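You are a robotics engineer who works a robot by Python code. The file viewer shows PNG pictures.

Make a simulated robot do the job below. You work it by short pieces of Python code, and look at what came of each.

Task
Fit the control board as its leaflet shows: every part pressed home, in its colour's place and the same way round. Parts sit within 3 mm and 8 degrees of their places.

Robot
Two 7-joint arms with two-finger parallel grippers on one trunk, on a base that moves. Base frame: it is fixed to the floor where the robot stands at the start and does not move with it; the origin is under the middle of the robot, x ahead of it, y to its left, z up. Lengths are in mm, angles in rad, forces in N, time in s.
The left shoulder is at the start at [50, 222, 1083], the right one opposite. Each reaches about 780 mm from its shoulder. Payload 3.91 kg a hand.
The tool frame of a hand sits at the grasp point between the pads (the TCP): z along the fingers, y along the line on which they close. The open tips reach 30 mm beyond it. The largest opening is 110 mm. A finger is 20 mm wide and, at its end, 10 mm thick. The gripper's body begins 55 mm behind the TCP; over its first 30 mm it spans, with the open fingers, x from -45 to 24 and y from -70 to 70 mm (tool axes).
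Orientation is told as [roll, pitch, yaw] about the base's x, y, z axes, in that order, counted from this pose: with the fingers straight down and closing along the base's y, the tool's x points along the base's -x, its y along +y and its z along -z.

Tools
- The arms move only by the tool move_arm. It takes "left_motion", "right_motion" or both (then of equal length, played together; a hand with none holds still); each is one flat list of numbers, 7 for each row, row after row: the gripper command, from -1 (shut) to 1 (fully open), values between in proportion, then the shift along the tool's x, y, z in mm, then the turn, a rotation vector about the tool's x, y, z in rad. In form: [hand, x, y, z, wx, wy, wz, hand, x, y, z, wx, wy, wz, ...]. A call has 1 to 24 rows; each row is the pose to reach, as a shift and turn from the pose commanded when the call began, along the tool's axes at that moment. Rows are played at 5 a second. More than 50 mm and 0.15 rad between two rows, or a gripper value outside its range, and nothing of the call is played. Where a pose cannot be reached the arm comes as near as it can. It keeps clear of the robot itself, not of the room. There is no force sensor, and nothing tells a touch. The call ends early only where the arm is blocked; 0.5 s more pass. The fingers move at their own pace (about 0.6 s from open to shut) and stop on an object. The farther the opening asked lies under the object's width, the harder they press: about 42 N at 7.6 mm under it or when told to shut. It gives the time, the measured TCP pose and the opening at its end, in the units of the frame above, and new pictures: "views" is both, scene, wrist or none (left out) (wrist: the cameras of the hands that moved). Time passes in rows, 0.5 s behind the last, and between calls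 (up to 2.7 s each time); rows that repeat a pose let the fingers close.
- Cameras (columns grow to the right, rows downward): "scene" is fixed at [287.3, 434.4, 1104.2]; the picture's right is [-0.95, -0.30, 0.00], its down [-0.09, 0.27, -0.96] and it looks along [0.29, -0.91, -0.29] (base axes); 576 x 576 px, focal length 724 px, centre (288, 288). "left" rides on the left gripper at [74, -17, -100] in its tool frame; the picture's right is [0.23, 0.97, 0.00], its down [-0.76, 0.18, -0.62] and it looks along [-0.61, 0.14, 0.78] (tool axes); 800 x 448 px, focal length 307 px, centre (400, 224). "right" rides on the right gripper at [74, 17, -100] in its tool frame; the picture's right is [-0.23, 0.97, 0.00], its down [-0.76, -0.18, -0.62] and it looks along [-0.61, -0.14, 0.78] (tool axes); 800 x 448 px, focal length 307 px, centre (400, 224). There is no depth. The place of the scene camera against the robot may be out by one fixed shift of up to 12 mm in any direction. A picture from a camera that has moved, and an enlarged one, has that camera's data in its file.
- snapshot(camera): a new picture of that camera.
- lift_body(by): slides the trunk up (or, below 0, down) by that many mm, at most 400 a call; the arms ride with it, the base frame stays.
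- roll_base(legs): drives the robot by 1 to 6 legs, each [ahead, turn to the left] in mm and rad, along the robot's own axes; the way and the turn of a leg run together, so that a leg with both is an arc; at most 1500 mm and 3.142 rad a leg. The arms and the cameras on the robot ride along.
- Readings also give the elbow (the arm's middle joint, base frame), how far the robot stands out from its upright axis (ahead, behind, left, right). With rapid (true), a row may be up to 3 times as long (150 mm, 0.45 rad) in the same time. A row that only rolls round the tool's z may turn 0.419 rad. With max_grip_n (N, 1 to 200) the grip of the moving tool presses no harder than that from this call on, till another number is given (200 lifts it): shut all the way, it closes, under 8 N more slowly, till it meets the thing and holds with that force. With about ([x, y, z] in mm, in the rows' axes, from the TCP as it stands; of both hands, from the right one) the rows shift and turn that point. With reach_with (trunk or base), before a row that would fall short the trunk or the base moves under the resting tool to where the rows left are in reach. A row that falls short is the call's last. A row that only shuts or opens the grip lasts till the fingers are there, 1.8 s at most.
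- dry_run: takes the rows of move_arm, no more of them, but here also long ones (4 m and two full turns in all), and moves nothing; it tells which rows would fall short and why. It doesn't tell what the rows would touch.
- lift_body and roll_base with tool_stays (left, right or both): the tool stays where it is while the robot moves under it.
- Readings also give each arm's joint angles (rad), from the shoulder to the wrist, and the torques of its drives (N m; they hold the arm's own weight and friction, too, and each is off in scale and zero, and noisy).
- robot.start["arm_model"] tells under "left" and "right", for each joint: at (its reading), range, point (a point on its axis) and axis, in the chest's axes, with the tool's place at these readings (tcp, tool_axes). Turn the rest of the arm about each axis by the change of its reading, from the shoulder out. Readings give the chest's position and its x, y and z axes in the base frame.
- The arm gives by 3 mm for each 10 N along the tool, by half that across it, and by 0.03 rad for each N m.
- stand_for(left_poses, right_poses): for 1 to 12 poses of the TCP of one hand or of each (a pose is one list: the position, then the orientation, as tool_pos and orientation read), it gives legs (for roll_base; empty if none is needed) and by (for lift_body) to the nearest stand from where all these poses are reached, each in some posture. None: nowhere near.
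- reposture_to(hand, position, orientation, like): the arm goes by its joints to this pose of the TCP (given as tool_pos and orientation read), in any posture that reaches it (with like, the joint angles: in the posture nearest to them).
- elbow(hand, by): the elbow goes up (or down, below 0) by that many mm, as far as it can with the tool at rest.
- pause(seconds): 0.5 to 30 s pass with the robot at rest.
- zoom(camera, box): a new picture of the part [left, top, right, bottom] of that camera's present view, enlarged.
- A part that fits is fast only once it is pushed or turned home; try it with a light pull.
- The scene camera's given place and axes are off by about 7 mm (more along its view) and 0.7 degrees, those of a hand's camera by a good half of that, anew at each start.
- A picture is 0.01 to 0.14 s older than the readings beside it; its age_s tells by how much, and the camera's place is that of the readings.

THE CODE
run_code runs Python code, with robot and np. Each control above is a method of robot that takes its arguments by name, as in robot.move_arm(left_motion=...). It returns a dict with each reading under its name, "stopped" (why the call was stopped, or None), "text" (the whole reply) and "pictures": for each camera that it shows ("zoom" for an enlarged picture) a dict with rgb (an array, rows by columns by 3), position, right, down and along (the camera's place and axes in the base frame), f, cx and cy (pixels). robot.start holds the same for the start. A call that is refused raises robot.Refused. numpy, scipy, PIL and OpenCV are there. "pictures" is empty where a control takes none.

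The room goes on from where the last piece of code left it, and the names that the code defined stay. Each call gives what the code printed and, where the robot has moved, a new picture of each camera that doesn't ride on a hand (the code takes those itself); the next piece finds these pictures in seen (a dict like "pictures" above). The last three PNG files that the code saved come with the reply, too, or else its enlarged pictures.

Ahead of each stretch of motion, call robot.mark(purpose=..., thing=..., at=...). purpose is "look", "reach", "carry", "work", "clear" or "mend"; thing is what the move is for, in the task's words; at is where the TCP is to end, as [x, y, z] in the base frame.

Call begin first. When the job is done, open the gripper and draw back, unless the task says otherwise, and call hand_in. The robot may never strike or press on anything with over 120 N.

Request:
begin()

```text
The code runs in /workdir/runs/start0.
time_s: 0.0
left_tool_pos: [404.1, -7.7, 1012.1]
left_orientation: [0.001, 0.0, 0.0]
left_width: 110.1
left_joint angles: [1.787, 0.222, -1.44, 1.593, -1.353, 1.742, -1.737]
left_joint torques: [12.75, 0.65, 5.03, -0.86, 0.02, 0.02, -0.02]
left_elbow: [335.8, 266.2, 1147.1]
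right_tool_pos: [333.1, -325.0, 1067.9]
right_orientation: [-0.001, -0.001, -0.001]
right_width: 110.0
right_joint angles: [-0.134, 2.086, 0.478, 2.009, -0.976, 1.616, -2.529]
right_joint torques: [6.07, 8.05, 5.55, -2.9, -0.01, 0.02, -0.05]
right_elbow: [86.8, -477.4, 1233.6]
trunk travel left (down, up): [-325.0, 157.0]
robot x, y, heading: [-5.4, 1.0, 0.0]
stands out: [448.0, 293.0, 325.0, 551.0]
chest position: [0.4, -0.8, 1082.6]
chest axes: [[1.0, 0.0, 0.0], [0.0, 1.0, 0.0], [0.0, 0.0, 1.0]]
at 0 s; pictures: scene
```

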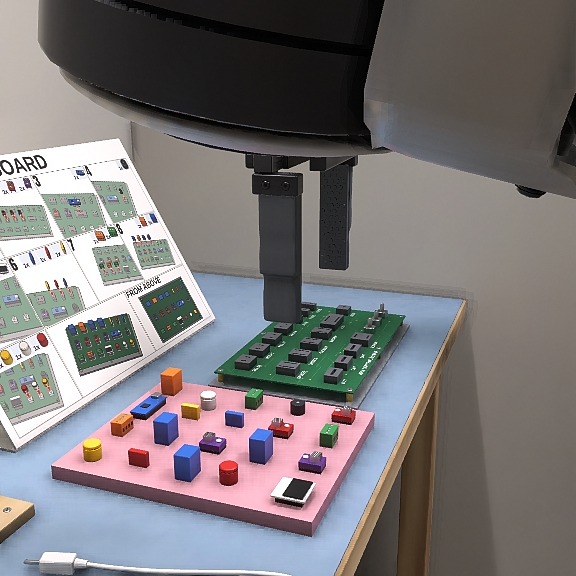

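```python
import numpy as np, cv2
from PIL import Image
print(robot.start.keys())
print(robot.start['arm_model'])
def sv(p,name,scale=1):
    im=Image.fromarray(p['rgb'])
    if scale!=1: im=im.resize((int(im.width*scale),int(im.height*scale)),Image.LANCZOS)
    im.save(name)
def info(p): return {k:(np.round(v,4).tolist() if k!='rgb' else v.shape) for k,v in p.items() if not isinstance(v,str)}
L0=robot.snapshot(camera='left'); R0=robot.snapshot(camera='right')
print(L0['text'])
pl=L0['pictures']['left']; pr=R0['pictures']['right']
print(info(pl)); print(info(pr)); print(info(robot.start['pictures']['scene']))
sv(pl,'l.png',1.5); sv(pr,'r.png',1.5)
```

```text
dict_keys(['stopped', 'text', 'time_s', 'left_tool_pos', 'left_orientation', 'left_width', 'left_joint angles', 'left_joint torques', 'left_elbow', 'right_tool_pos', 'right_orientation', 'right_width', 'right_joint angles', 'right_joint torques', 'right_elbow', 'trunk travel left (down, up)', 'robot x, y, heading', 'stands out', 'chest position', 'chest axes', 'pictures', 'arm_model'])
{'left': {'at': [1.78669, 0.22113, -1.4392, 1.59349, -1.35315, 1.74149, -1.73713], 'range': [[-1.15192, 2.96706], [-0.40143, 2.56563], [-2.56563, 2.56563], [0.03491, 2.51327], [-2.86234, 2.86234], [-2.00713, 2.00713], [-3.00197, 3.00197]], 'point': [[50.0, 157.8, 0.0], [50.0, 222.2, 0.0], [135.1, 241.8, 18.7], [337.3, 268.2, 65.7], [371.4, 182.5, 85.6], [403.3, -7.8, 118.9], [403.3, -7.8, 63.9]], 'axis': [[0.0, -1.0, 0.0], [-0.2142, 0.0, 0.9768], [-0.953, -0.2193, -0.209], [0.2405, -0.128, -0.9622], [-0.1626, 0.9719, -0.1699], [0.9863, 0.1651, 0.0001], [-0.0001, 0.0, 1.0]], 'slides': [False, False, False, False, False, False, False], 'tcp': [403.3, -7.8, -71.1], 'tool_axes': [[-1.0, 0.0005, -0.0001], [0.0005, 1.0, 0.0], [0.0001, 0.0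, -1.0]]}, 'right': {'at': [-0.13422, 2.08602, 0.47787, 2.00835, -0.97599, 1.61565, -2.52863], 'range': [[-1.15192, 2.96706], [-0.40143, 2.56563], [-2.56563, 2.56563], [0.03491, 2.51327], [-2.86234, 2.86234], [-2.00713, 2.00713], [-3.00197, 3.00197]], 'point': [[50.0, -157.8, 0.0], [50.0, -222.2, 0.0], [55.9, -299.9, 43.6], [88.3, -476.7, 150.8], [172.8, -437.6, 166.2], [332.9, -325.2, 174.9], [332.9, -325.2, 119.9]], 'axis': [[0.0, -1.0, 0.0], [-0.991, 0.0, 0.1338], [0.0659, -0.8702, 0.4882], [-0.3524, 0.4375, 0.8273], [0.8177, 0.5739, 0.0448], [-0.5745, 0.8185, -0.0002], [0.0, -0.0002, -1.0]], 'slides': [False, False, False, False, False, False, False], 'tcp': [332.9, -325.3, -15.1], 'tool_axes': [[-1.0, 0.0009, 0.0], [0.0009, 1.0, -0.0002], [0.0, -0.0002, -1.0]]}}
taken
{'position': [328.5, -24.5, 1112.1], 'right': [-0.226, 0.9742, 0.0014], 'down': [0.7612, 0.1758, 0.6242], 'along': [0.6078, 0.1421, -0.7813], 'f': 306.7, 'cx': 400.0, 'cy': 224.0, 'age_s': 0.022, 'rgb': (448, 800, 3)}
{'position': [258.6, -308.1, 1168.9], 'right': [0.2279, 0.9736, 0.0006], 'down': [0.7607, -0.1784, 0.6241], 'along': [0.6078, -0.1417, -0.7813], 'f': 306.7, 'cx': 400.0, 'cy': 224.0, 'age_s': 0.043, 'rgb': (448, 800, 3)}
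{'position': [287.3, 434.4, 1104.2], 'right': [-0.9533, -0.3021, 0.0], 'down': [-0.0868, 0.2739, -0.9578], 'along': [0.2894, -0.9131, -0.2874], 'f': 724.0, 'cx': 288.0, 'cy': 288.0, 'age_s': 0.068, 'rgb': (576, 576, 3)}
at 0 s; pictures: l.png, r.png
```

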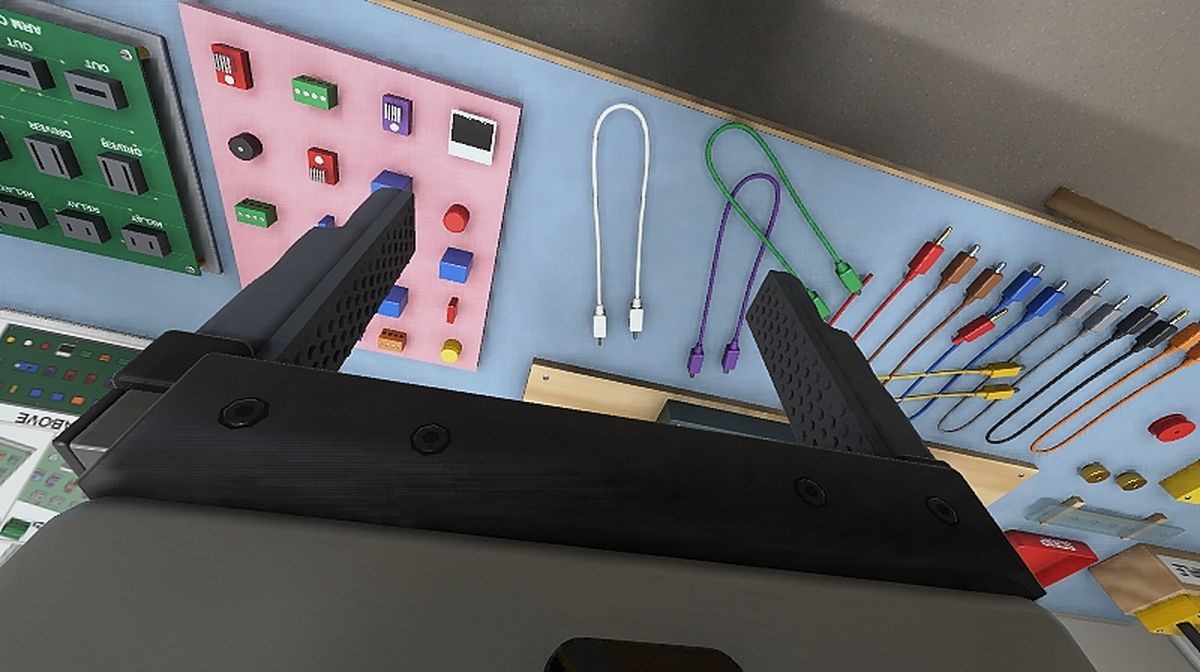

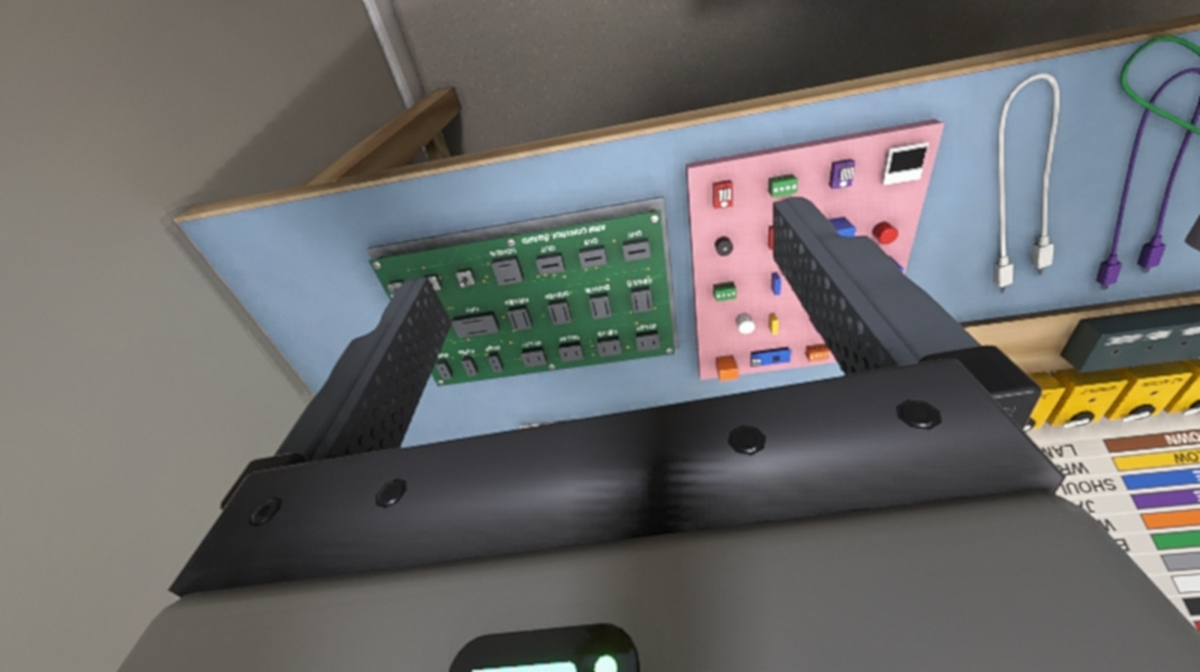

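```python
def Z(cam,box,name=None,scale=1):
    r=robot.zoom(camera=cam,box=list(box)); p=r['pictures']['zoom']
    if name: sv(p,name,scale)
    return p
z1=Z('scene',[0,130,230,360],'z1.png',1.7); print(info(z1))
z2=Z('scene',[0,260,220,480],'z2.png',1.7)
z3=Z('scene',[120,260,220,360],'z3.png',1.7)
```

```text
{'position': [287.3, 434.4, 1104.2], 'right': [-0.9533, -0.3021, 0.0], 'down': [-0.0868, 0.2739, -0.9578], 'along': [0.2894, -0.9131, -0.2874], 'f': 1813.1, 'cx': 721.3, 'cy': 395.7, 'age_s': 0.068, 'rgb': (576, 576, 3)}
at 0 s; pictures: z1.png, z2.png, z3.png
```

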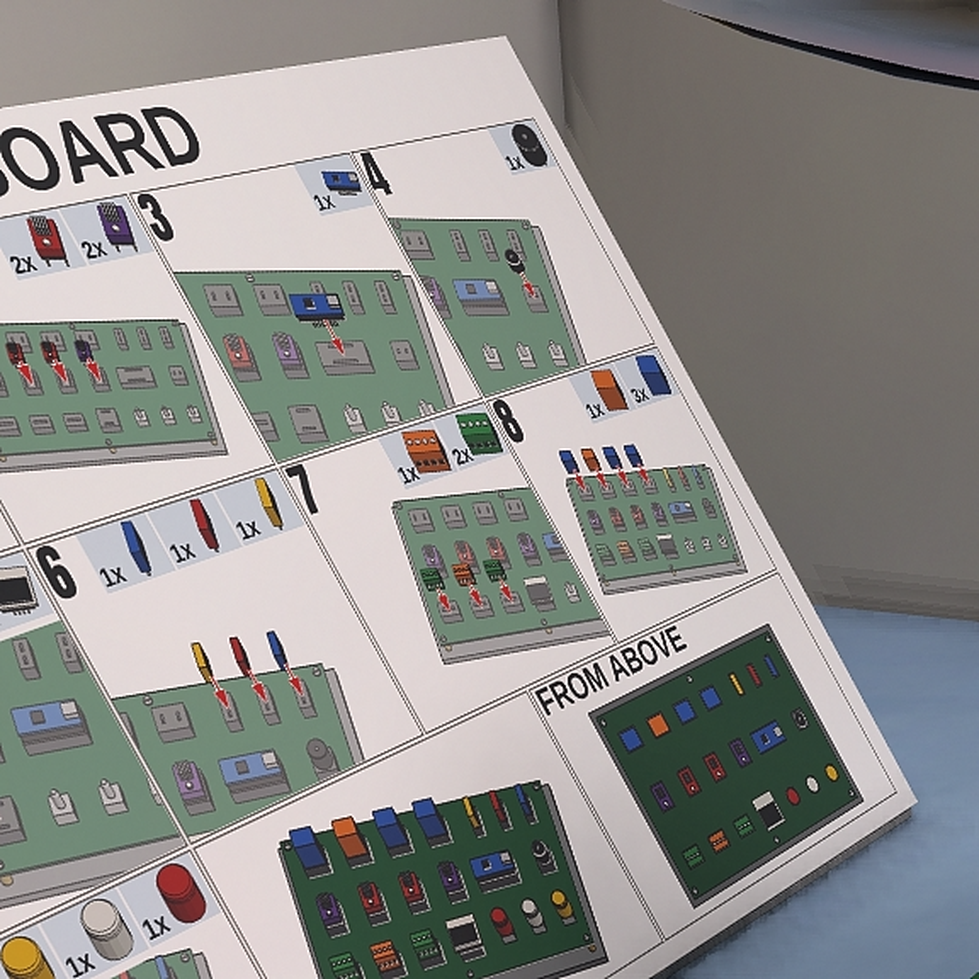

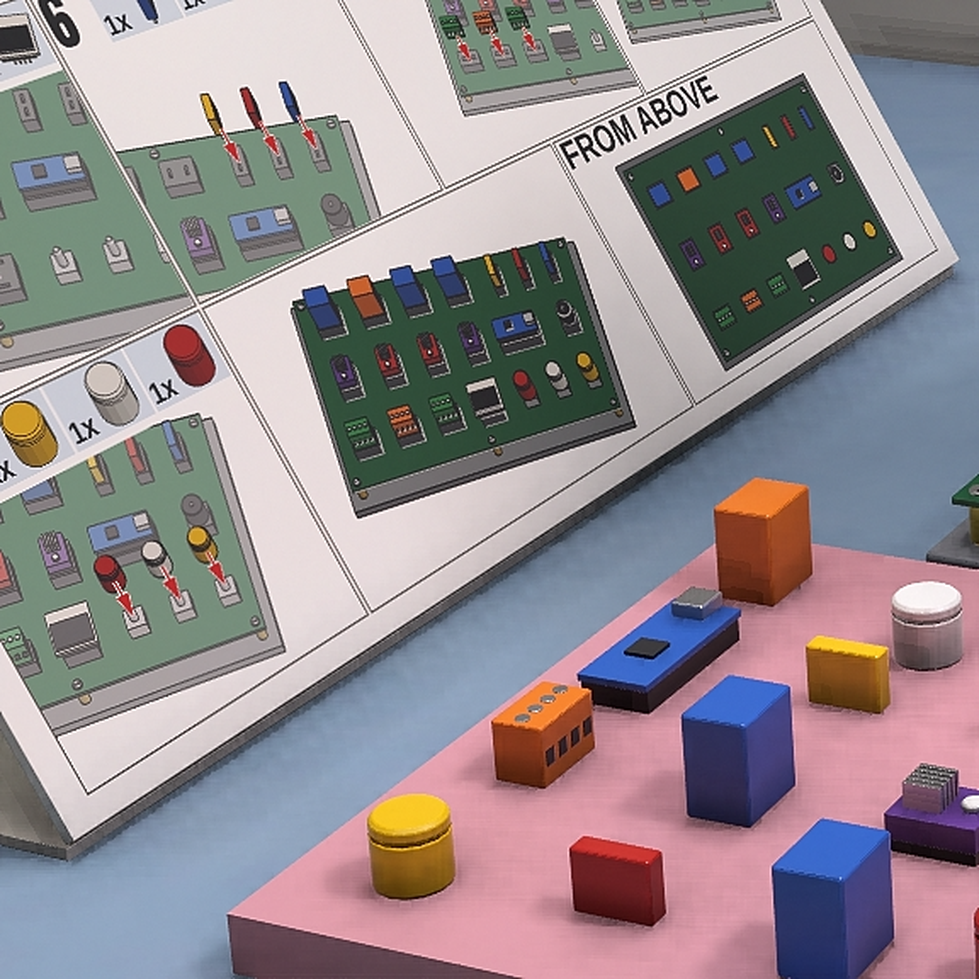

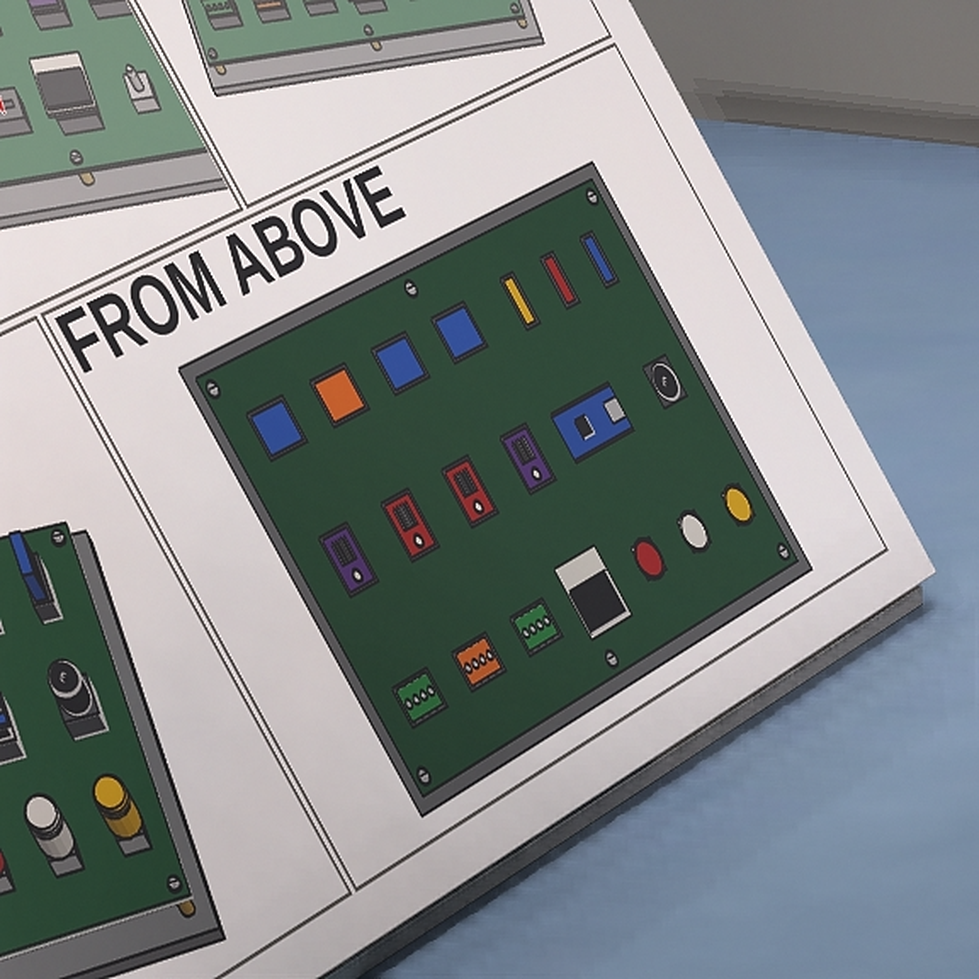

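```python
z1=Z('scene',[55,300,155,400],'z1.png',1.7)
z2=Z('scene',[40,350,210,520],'z2.png',1.7)
z3=Z('scene',[195,370,365,540],'z3.png',1.7)
```

```text
at 0 s; pictures: z1.png, z2.png, z3.png
```

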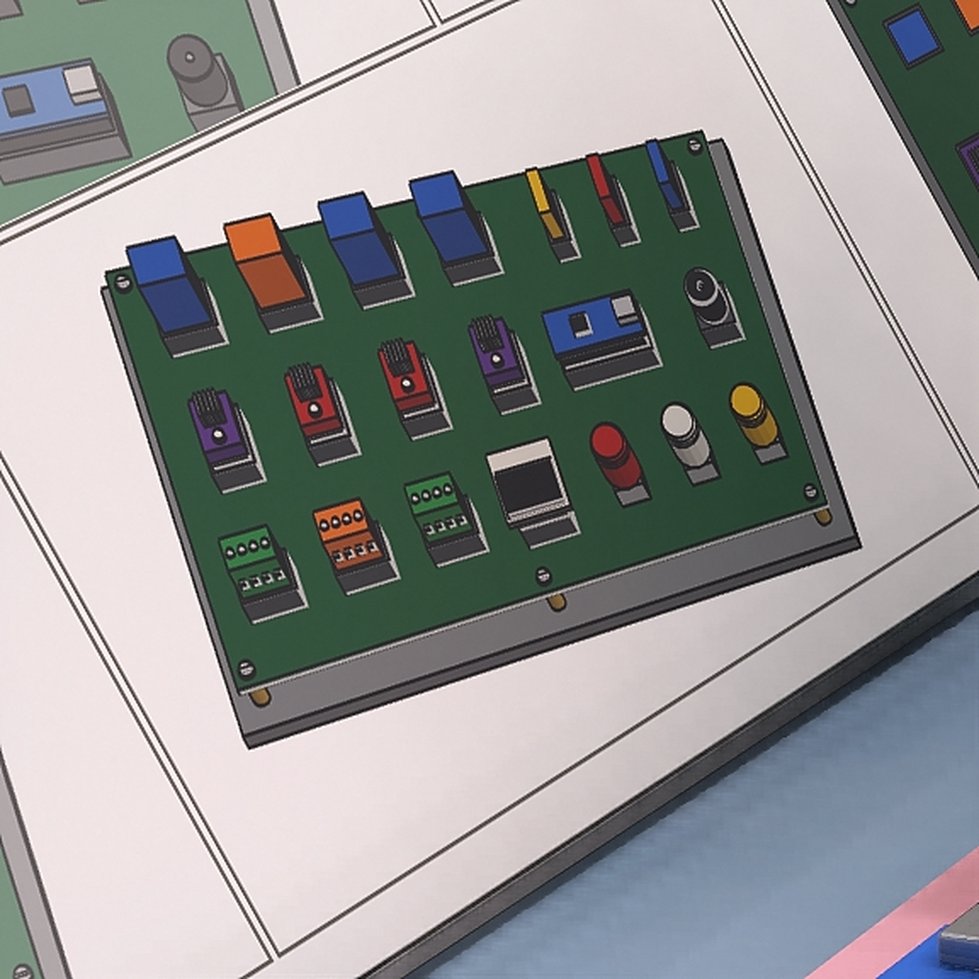

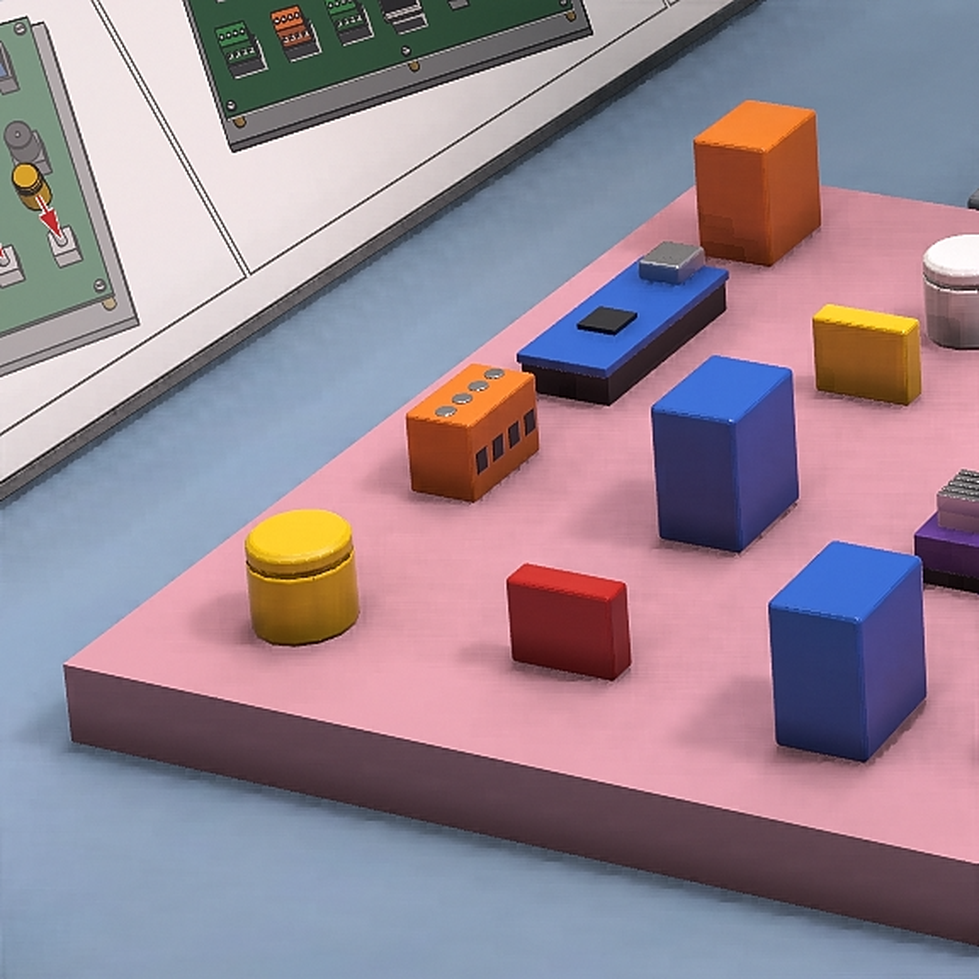

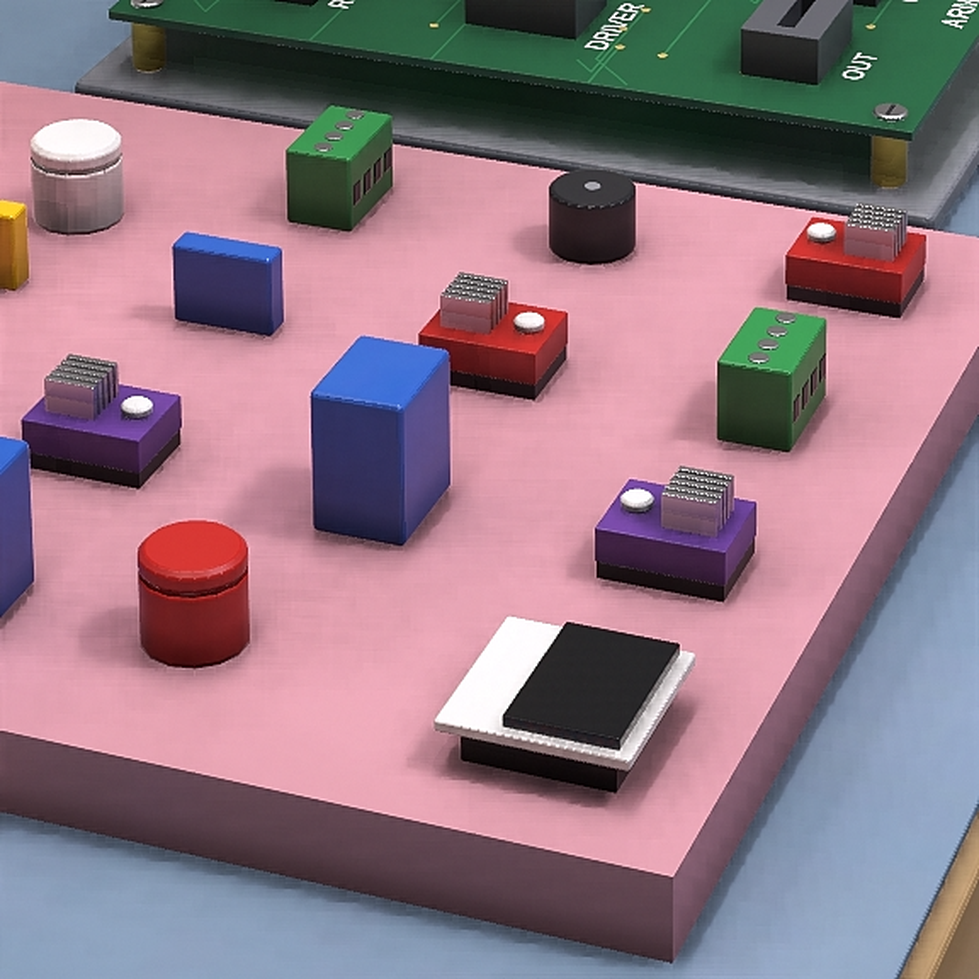

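```python
z1=Z('scene',[205,240,415,450],'z1.png',1.9)
z2=Z('left',[110,0,360,250],'z2.png',1.7); print(info(z2))
z3=Z('right',[240,110,460,270],'z3.png',1.7); print(info(z3))
```

```text
{'position': [328.5, -24.5, 1112.1], 'right': [-0.226, 0.9742, 0.0014], 'down': [0.7612, 0.1758, 0.6242], 'along': [0.6078, 0.1421, -0.7813], 'f': 549.6, 'cx': 695.7, 'cy': 401.4, 'age_s': 0.022, 'rgb': (448, 800, 3)}
{'position': [258.6, -308.1, 1168.9], 'right': [0.2279, 0.9736, 0.0006], 'down': [0.7607, -0.1784, 0.6241], 'along': [0.6078, -0.1417, -0.7813], 'f': 858.8, 'cx': 540.0, 'cy': 319.2, 'age_s': 0.043, 'rgb': (448, 800, 3)}
at 0 s; pictures: z1.png, z2.png, z3.png
```

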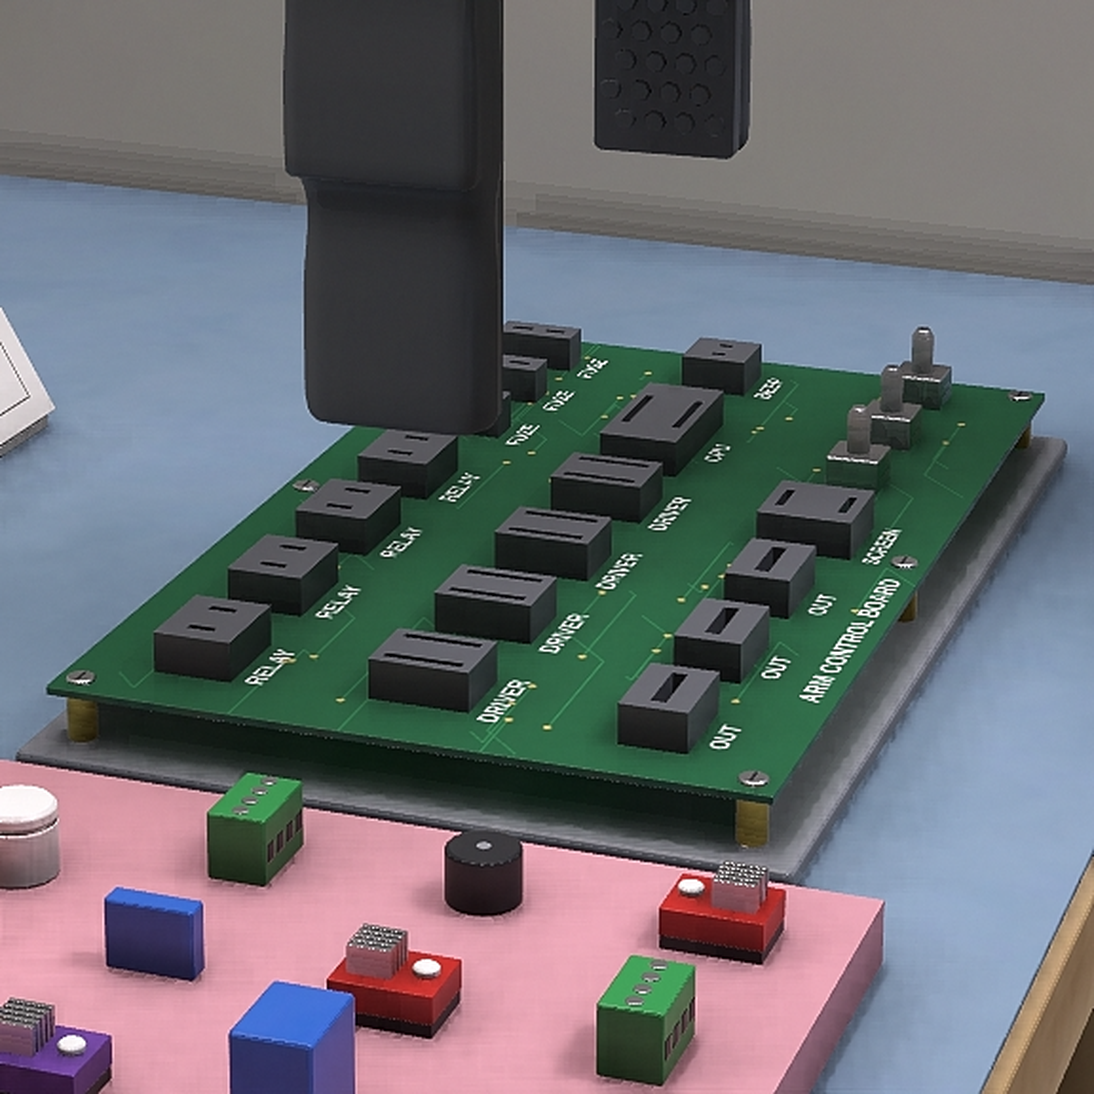

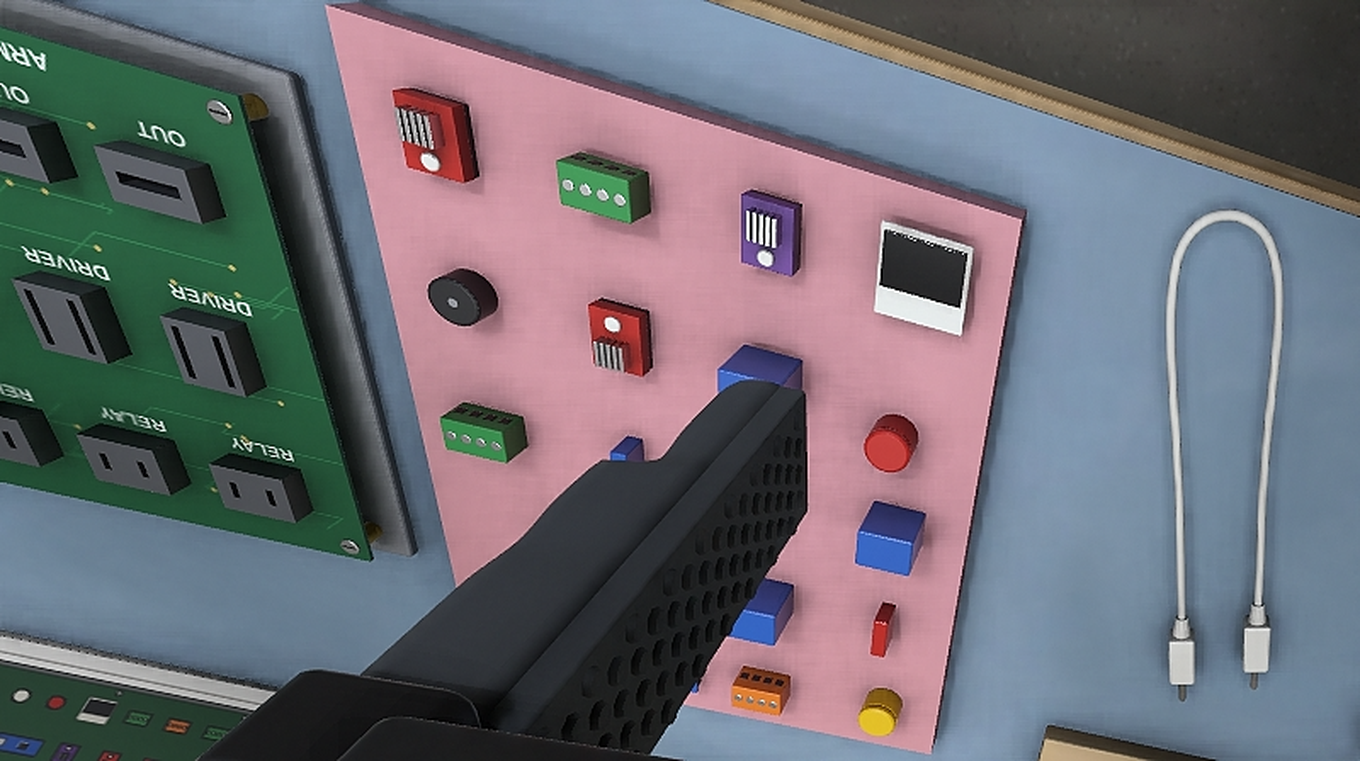

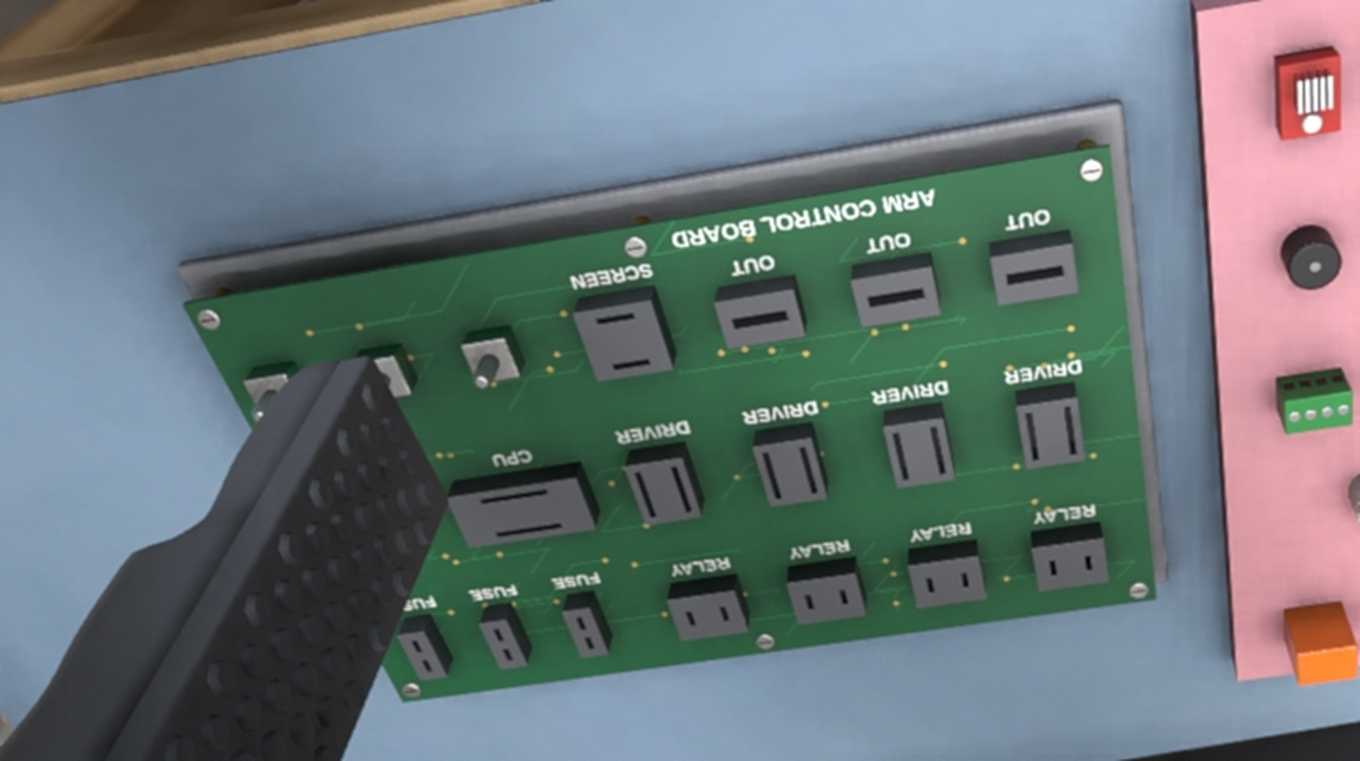

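```python
import time, pickle
from scipy.spatial.transform import Rotation as Rot
from scipy.optimize import least_squares
BASE={'scene':(576,576,724.0,288.,288.),'left':(800,448,306.7,400.,224.),'right':(800,448,306.7,400.,224.)}
t=time.time()
for cam,box in [('scene',[100,100,196,196]),('right',[100,100,100+133,100+74]),('right',[100,100,200,156]),('right',[100,100,300,212]),('right',[100.5,100.5,300.5,212.5])]:
    p=Z(cam,box); print(info(p), p['f'],p['cx'],p['cy'])
print(time.time()-t)
print(pr['f'],pr['position'],pr['right'], R0.keys())
```

```text
{'position': [287.3, 434.4, 1104.2], 'right': [-0.9533, -0.3021, 0.0], 'down': [-0.0868, 0.2739, -0.9578], 'along': [0.2894, -0.9131, -0.2874], 'f': 4344.0, 'cx': 1128.0, 'cy': 1128.0, 'age_s': 0.068, 'rgb': (576, 576, 3)} 4344.0 1128.0 1128.0
{'position': [258.6, -308.1, 1168.9], 'right': [0.2279, 0.9736, 0.0006], 'down': [0.7607, -0.1784, 0.6241], 'along': [0.6078, -0.1417, -0.7813], 'f': 1844.9, 'cx': 1804.5, 'cy': 747.3, 'age_s': 0.043, 'rgb': (448, 800, 3)} 1844.9 1804.5 747.3
{'position': [258.6, -308.1, 1168.9], 'right': [0.2279, 0.9736, 0.0006], 'down': [0.7607, -0.1784, 0.6241], 'along': [0.6078, -0.1417, -0.7813], 'f': 2453.7, 'cx': 2400.0, 'cy': 992.0, 'age_s': 0.043, 'rgb': (448, 800, 3)} 2453.7 2400.0 992.0
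{'position': [258.6, -308.1, 1168.9], 'right': [0.2279, 0.9736, 0.0006], 'down': [0.7607, -0.1784, 0.6241], 'along': [0.6078, -0.1417, -0.7813], 'f': 1226.9, 'cx': 1200.0, 'cy': 496.0, 'age_s': 0.043, 'rgb': (448, 800, 3)} 1226.9 1200.0 496.0
{'position': [258.6, -308.1, 1168.9], 'right': [0.2279, 0.9736, 0.0006], 'down': [0.7607, -0.1784, 0.6241], 'along': [0.6078, -0.1417, -0.7813], 'f': 1226.9, 'cx': 1198.0, 'cy': 494.0, 'age_s': 0.043, 'rgb': (448, 800, 3)} 1226.9 1198.0 494.0
2.148867130279541
306.7 [ 258.6 -308.1 1168.9] [2.279e-01 9.736e-01 6.000e-04] dict_keys(['stopped', 'text', 'taken', 'pictures'])
at 0 s; pictures: 015_zoom.png, 016_zoom.png, 017_zoom.png
```

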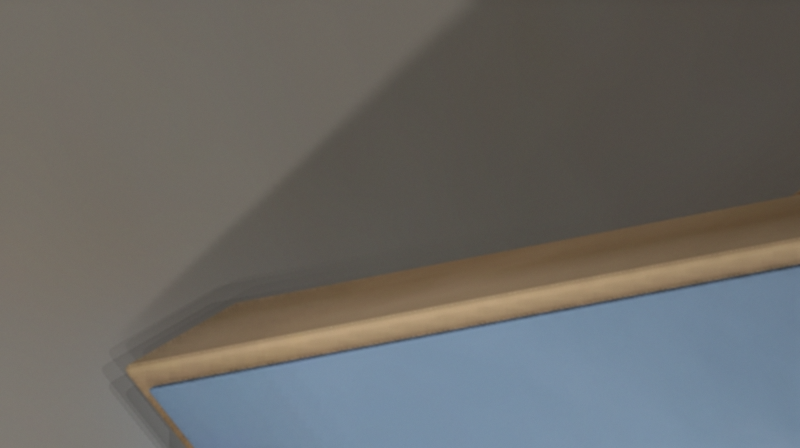

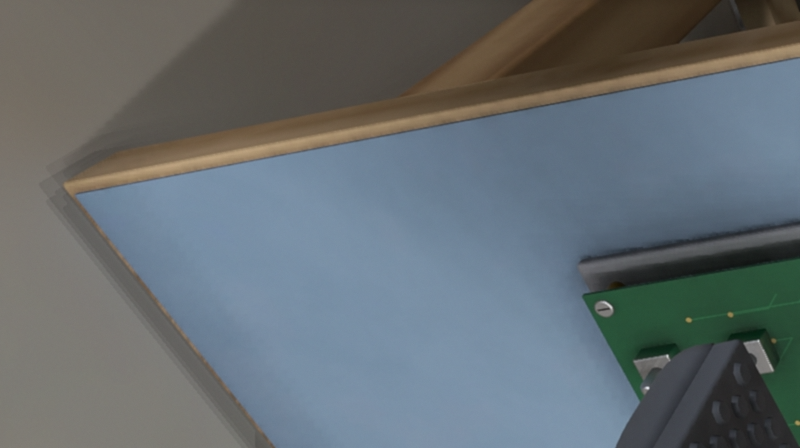

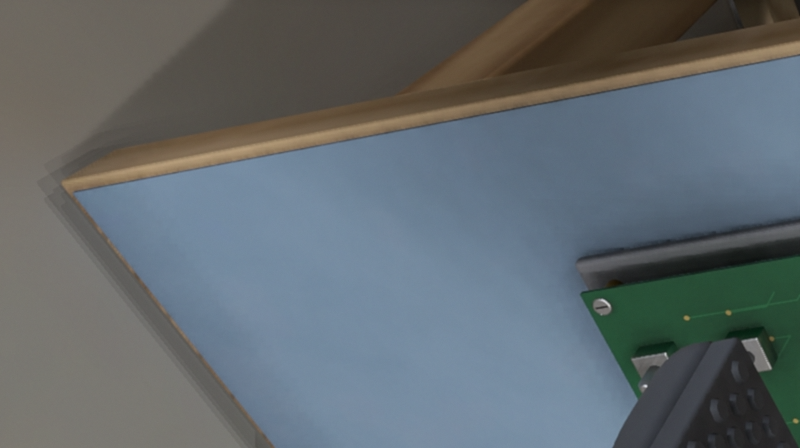

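```python
def mosaic(cam,box=None,S=None):
    W,H,f,cx,cy=BASE[cam]
    if S is None: S=6 if cam=='scene' else 4
    tw,th=W/S,H/S
    if box is None: box=[0,0,W,H]
    l,t,r,b=box
    nx=int(np.ceil((r-l)/tw-1e-6)); ny=int(np.ceil((b-t)/th-1e-6))
    l=min(l,W-nx*tw); t=min(t,H-ny*th)
    img=np.zeros((ny*H,nx*W,3),np.uint8)
    for j in range(ny):
        for i in range(nx):
            p=robot.zoom(camera=cam,box=[l+i*tw,t+j*th,l+(i+1)*tw,t+(j+1)*th])['pictures']['zoom']
            img[j*H:(j+1)*H,i*W:(i+1)*W]=p['rgb']
            if i==0 and j==0: p0=p
    v=dict(p0); v['rgb']=img; v['cam']=cam
    return v
def toolR(o):
    return Rot.from_euler('xyz',o).as_matrix()@np.diag([-1.,1,-1])
ST=robot.start
vs0=mosaic('scene',[0,128,480,576]); vl0=mosaic('left'); vr0=mosaic('right')
for v,h in((vl0,'left'),(vr0,'right')):
    v['tp']=np.array(ST[h+'_tool_pos']); v['tR']=toolR(ST[h+'_orientation'])
    print(v['tR'].T@(v['position']-v['tp']), v['tR'].T@v['right'], v['tR'].T@v['down'], v['tR'].T@v['along'])
print(info(vs0),info(vl0),info(vr0))
def crop(v,box,name,scale=1,pts=None,grid=100):
    l,t,r,b=[int(x) for x in box]
    im=cv2.resize(v['rgb'][t:b,l:r],None,fx=scale,fy=scale,interpolation=cv2.INTER_CUBIC).copy()
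    if grid:
        for x in range((l//grid+1)*grid,r,grid):
            cv2.line(im,(int((x-l)*scale),0),(int((x-l)*scale),10),(255,255,0),1); cv2.putText(im,str(x),(int((x-l)*scale)-15,22),0,0.4,(255,255,0),1)
        for y in range((t//grid+1)*grid,b,grid):
            cv2.line(im,(0,int((y-t)*scale)),(10,int((y-t)*scale)),(255,255,0),1); cv2.putText(im,str(y),(12,int((y-t)*scale)+4),0,0.4,(255,255,0),1)
    if pts is not None:
        for q in pts: cv2.drawMarker(im,(int((q[0]-l)*scale),int((q[1]-t)*scale)),(0,255,255),cv2.MARKER_CROSS,8,1)
    Image.fromarray(im).save(name)
crop(vs0,[1200,950,2500,1700],'a.png',1)
crop(vl0,[0,0,1450,1100],'b.png',1)
crop(vr0,[950,280,2550,1080],'c.png',1)
```

```text
[  75.6         -16.69999162 -100.01675   ] [ 2.26000000e-01  9.74200913e-01 -4.25799462e-04] [-0.7612      0.17642411 -0.62402389] [-0.6078      0.14131863  0.78144171]
[  74.41582551   16.7244087  -101.0912413 ] [-0.22692677  0.97382655 -0.0013469 ] [-0.76150174 -0.17826246 -0.62316086] [-0.60715979 -0.14031015  0.78204825]
{'position': [287.3, 434.4, 1104.2], 'right': [-0.9533, -0.3021, 0.0], 'down': [-0.0868, 0.2739, -0.9578], 'along': [0.2894, -0.9131, -0.2874], 'f': 4344.0, 'cx': 1728.0, 'cy': 1152.0, 'age_s': 0.068, 'rgb': (2880, 2880, 3)} {'position': [328.5, -24.5, 1112.1], 'right': [-0.226, 0.9742, 0.0014], 'down': [0.7612, 0.1758, 0.6242], 'along': [0.6078, 0.1421, -0.7813], 'f': 1226.9, 'cx': 1600.0, 'cy': 896.0, 'age_s': 0.022, 'rgb': (1792, 3200, 3), 'tp': [404.1, -7.7, 1012.1], 'tR': [[-1.0, 0.0, 0.0], [0.0, 1.0, 0.001], [0.0, 0.001, -1.0]]} {'position': [258.6, -308.1, 1168.9], 'right': [0.2279, 0.9736, 0.0006], 'down': [0.7607, -0.1784, 0.6241], 'along': [0.6078, -0.1417, -0.7813], 'f': 1226.9, 'cx': 1600.0, 'cy': 896.0, 'age_s': 0.043, 'rgb': (1792,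 3200, 3), 'tp': [333.1, -325.0, 1067.9], 'tR': [[-1.0, 0.001, 0.001], [0.001, 1.0, -0.001], [-0.001, -0.001, -1.0]]}
at 0 s; pictures: a.png, b.png, c.png
```

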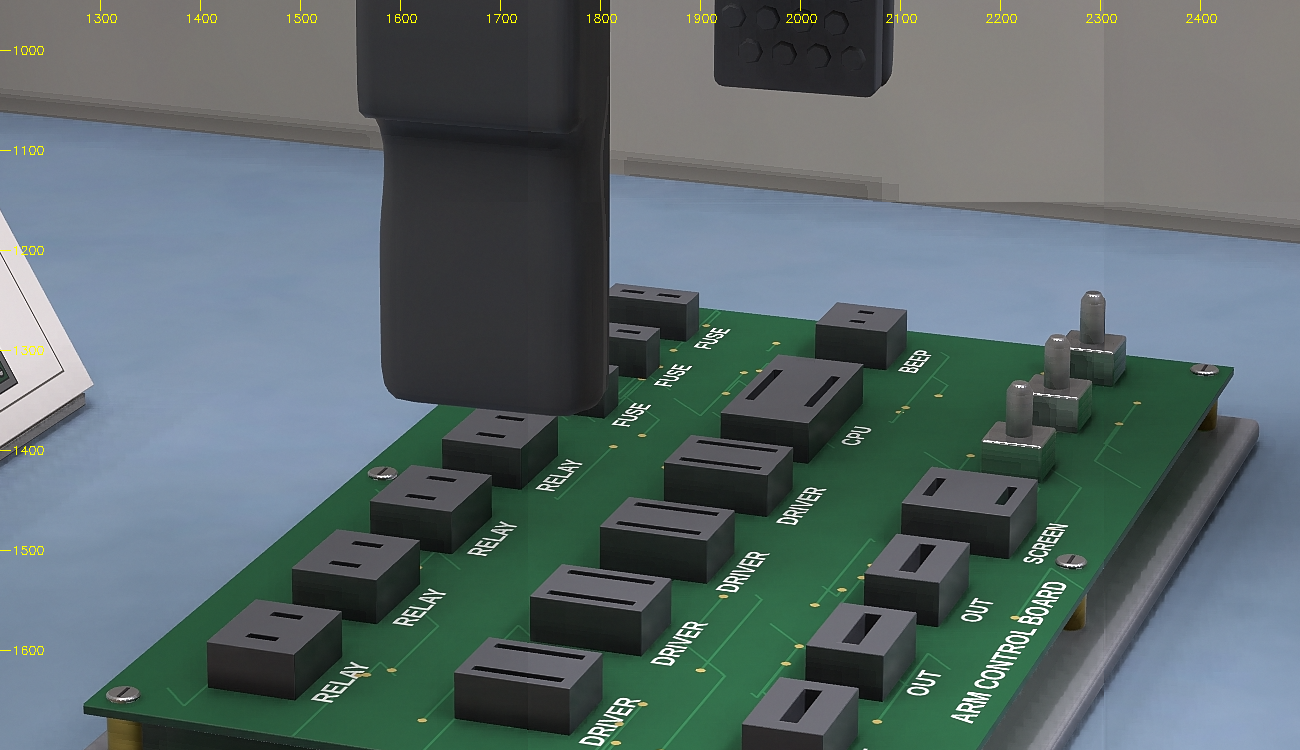

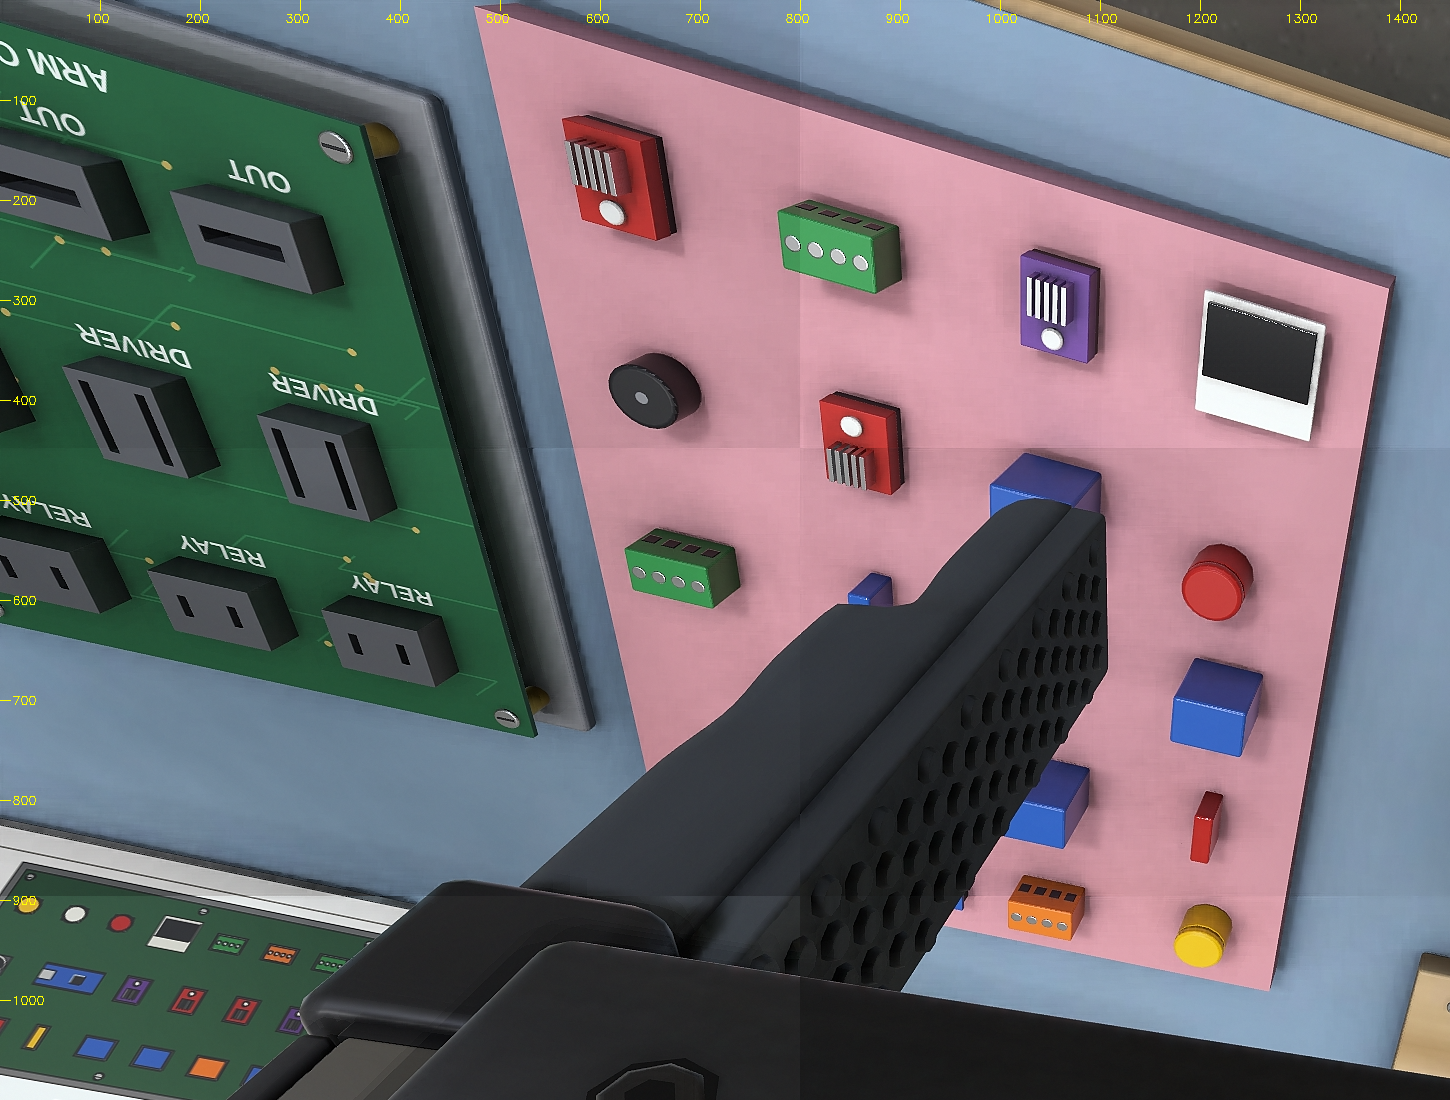

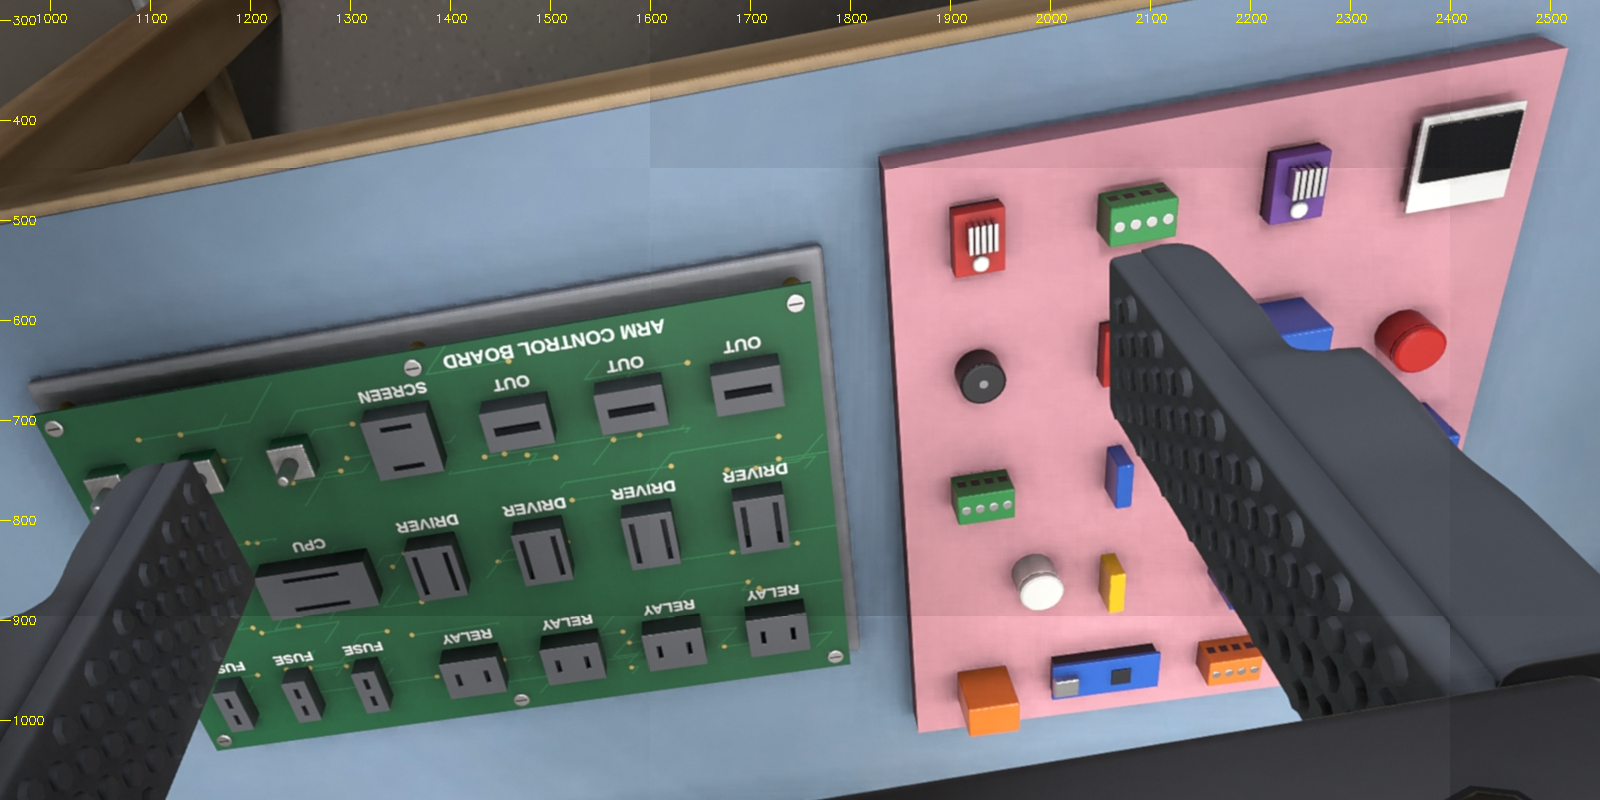

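```python
crop(vs0,[1200,1400,2400,2400],'a.png',1)
crop(vs0,[250,1400,1450,2400],'b.png',1)
crop(vs0,[1200,1500,2400,1900],'c.png',1)
pickle.dump((vs0,vl0,vr0),open('v0.pkl','wb'))
```

```text
at 0 s; pictures: a.png, b.png, c.png
```

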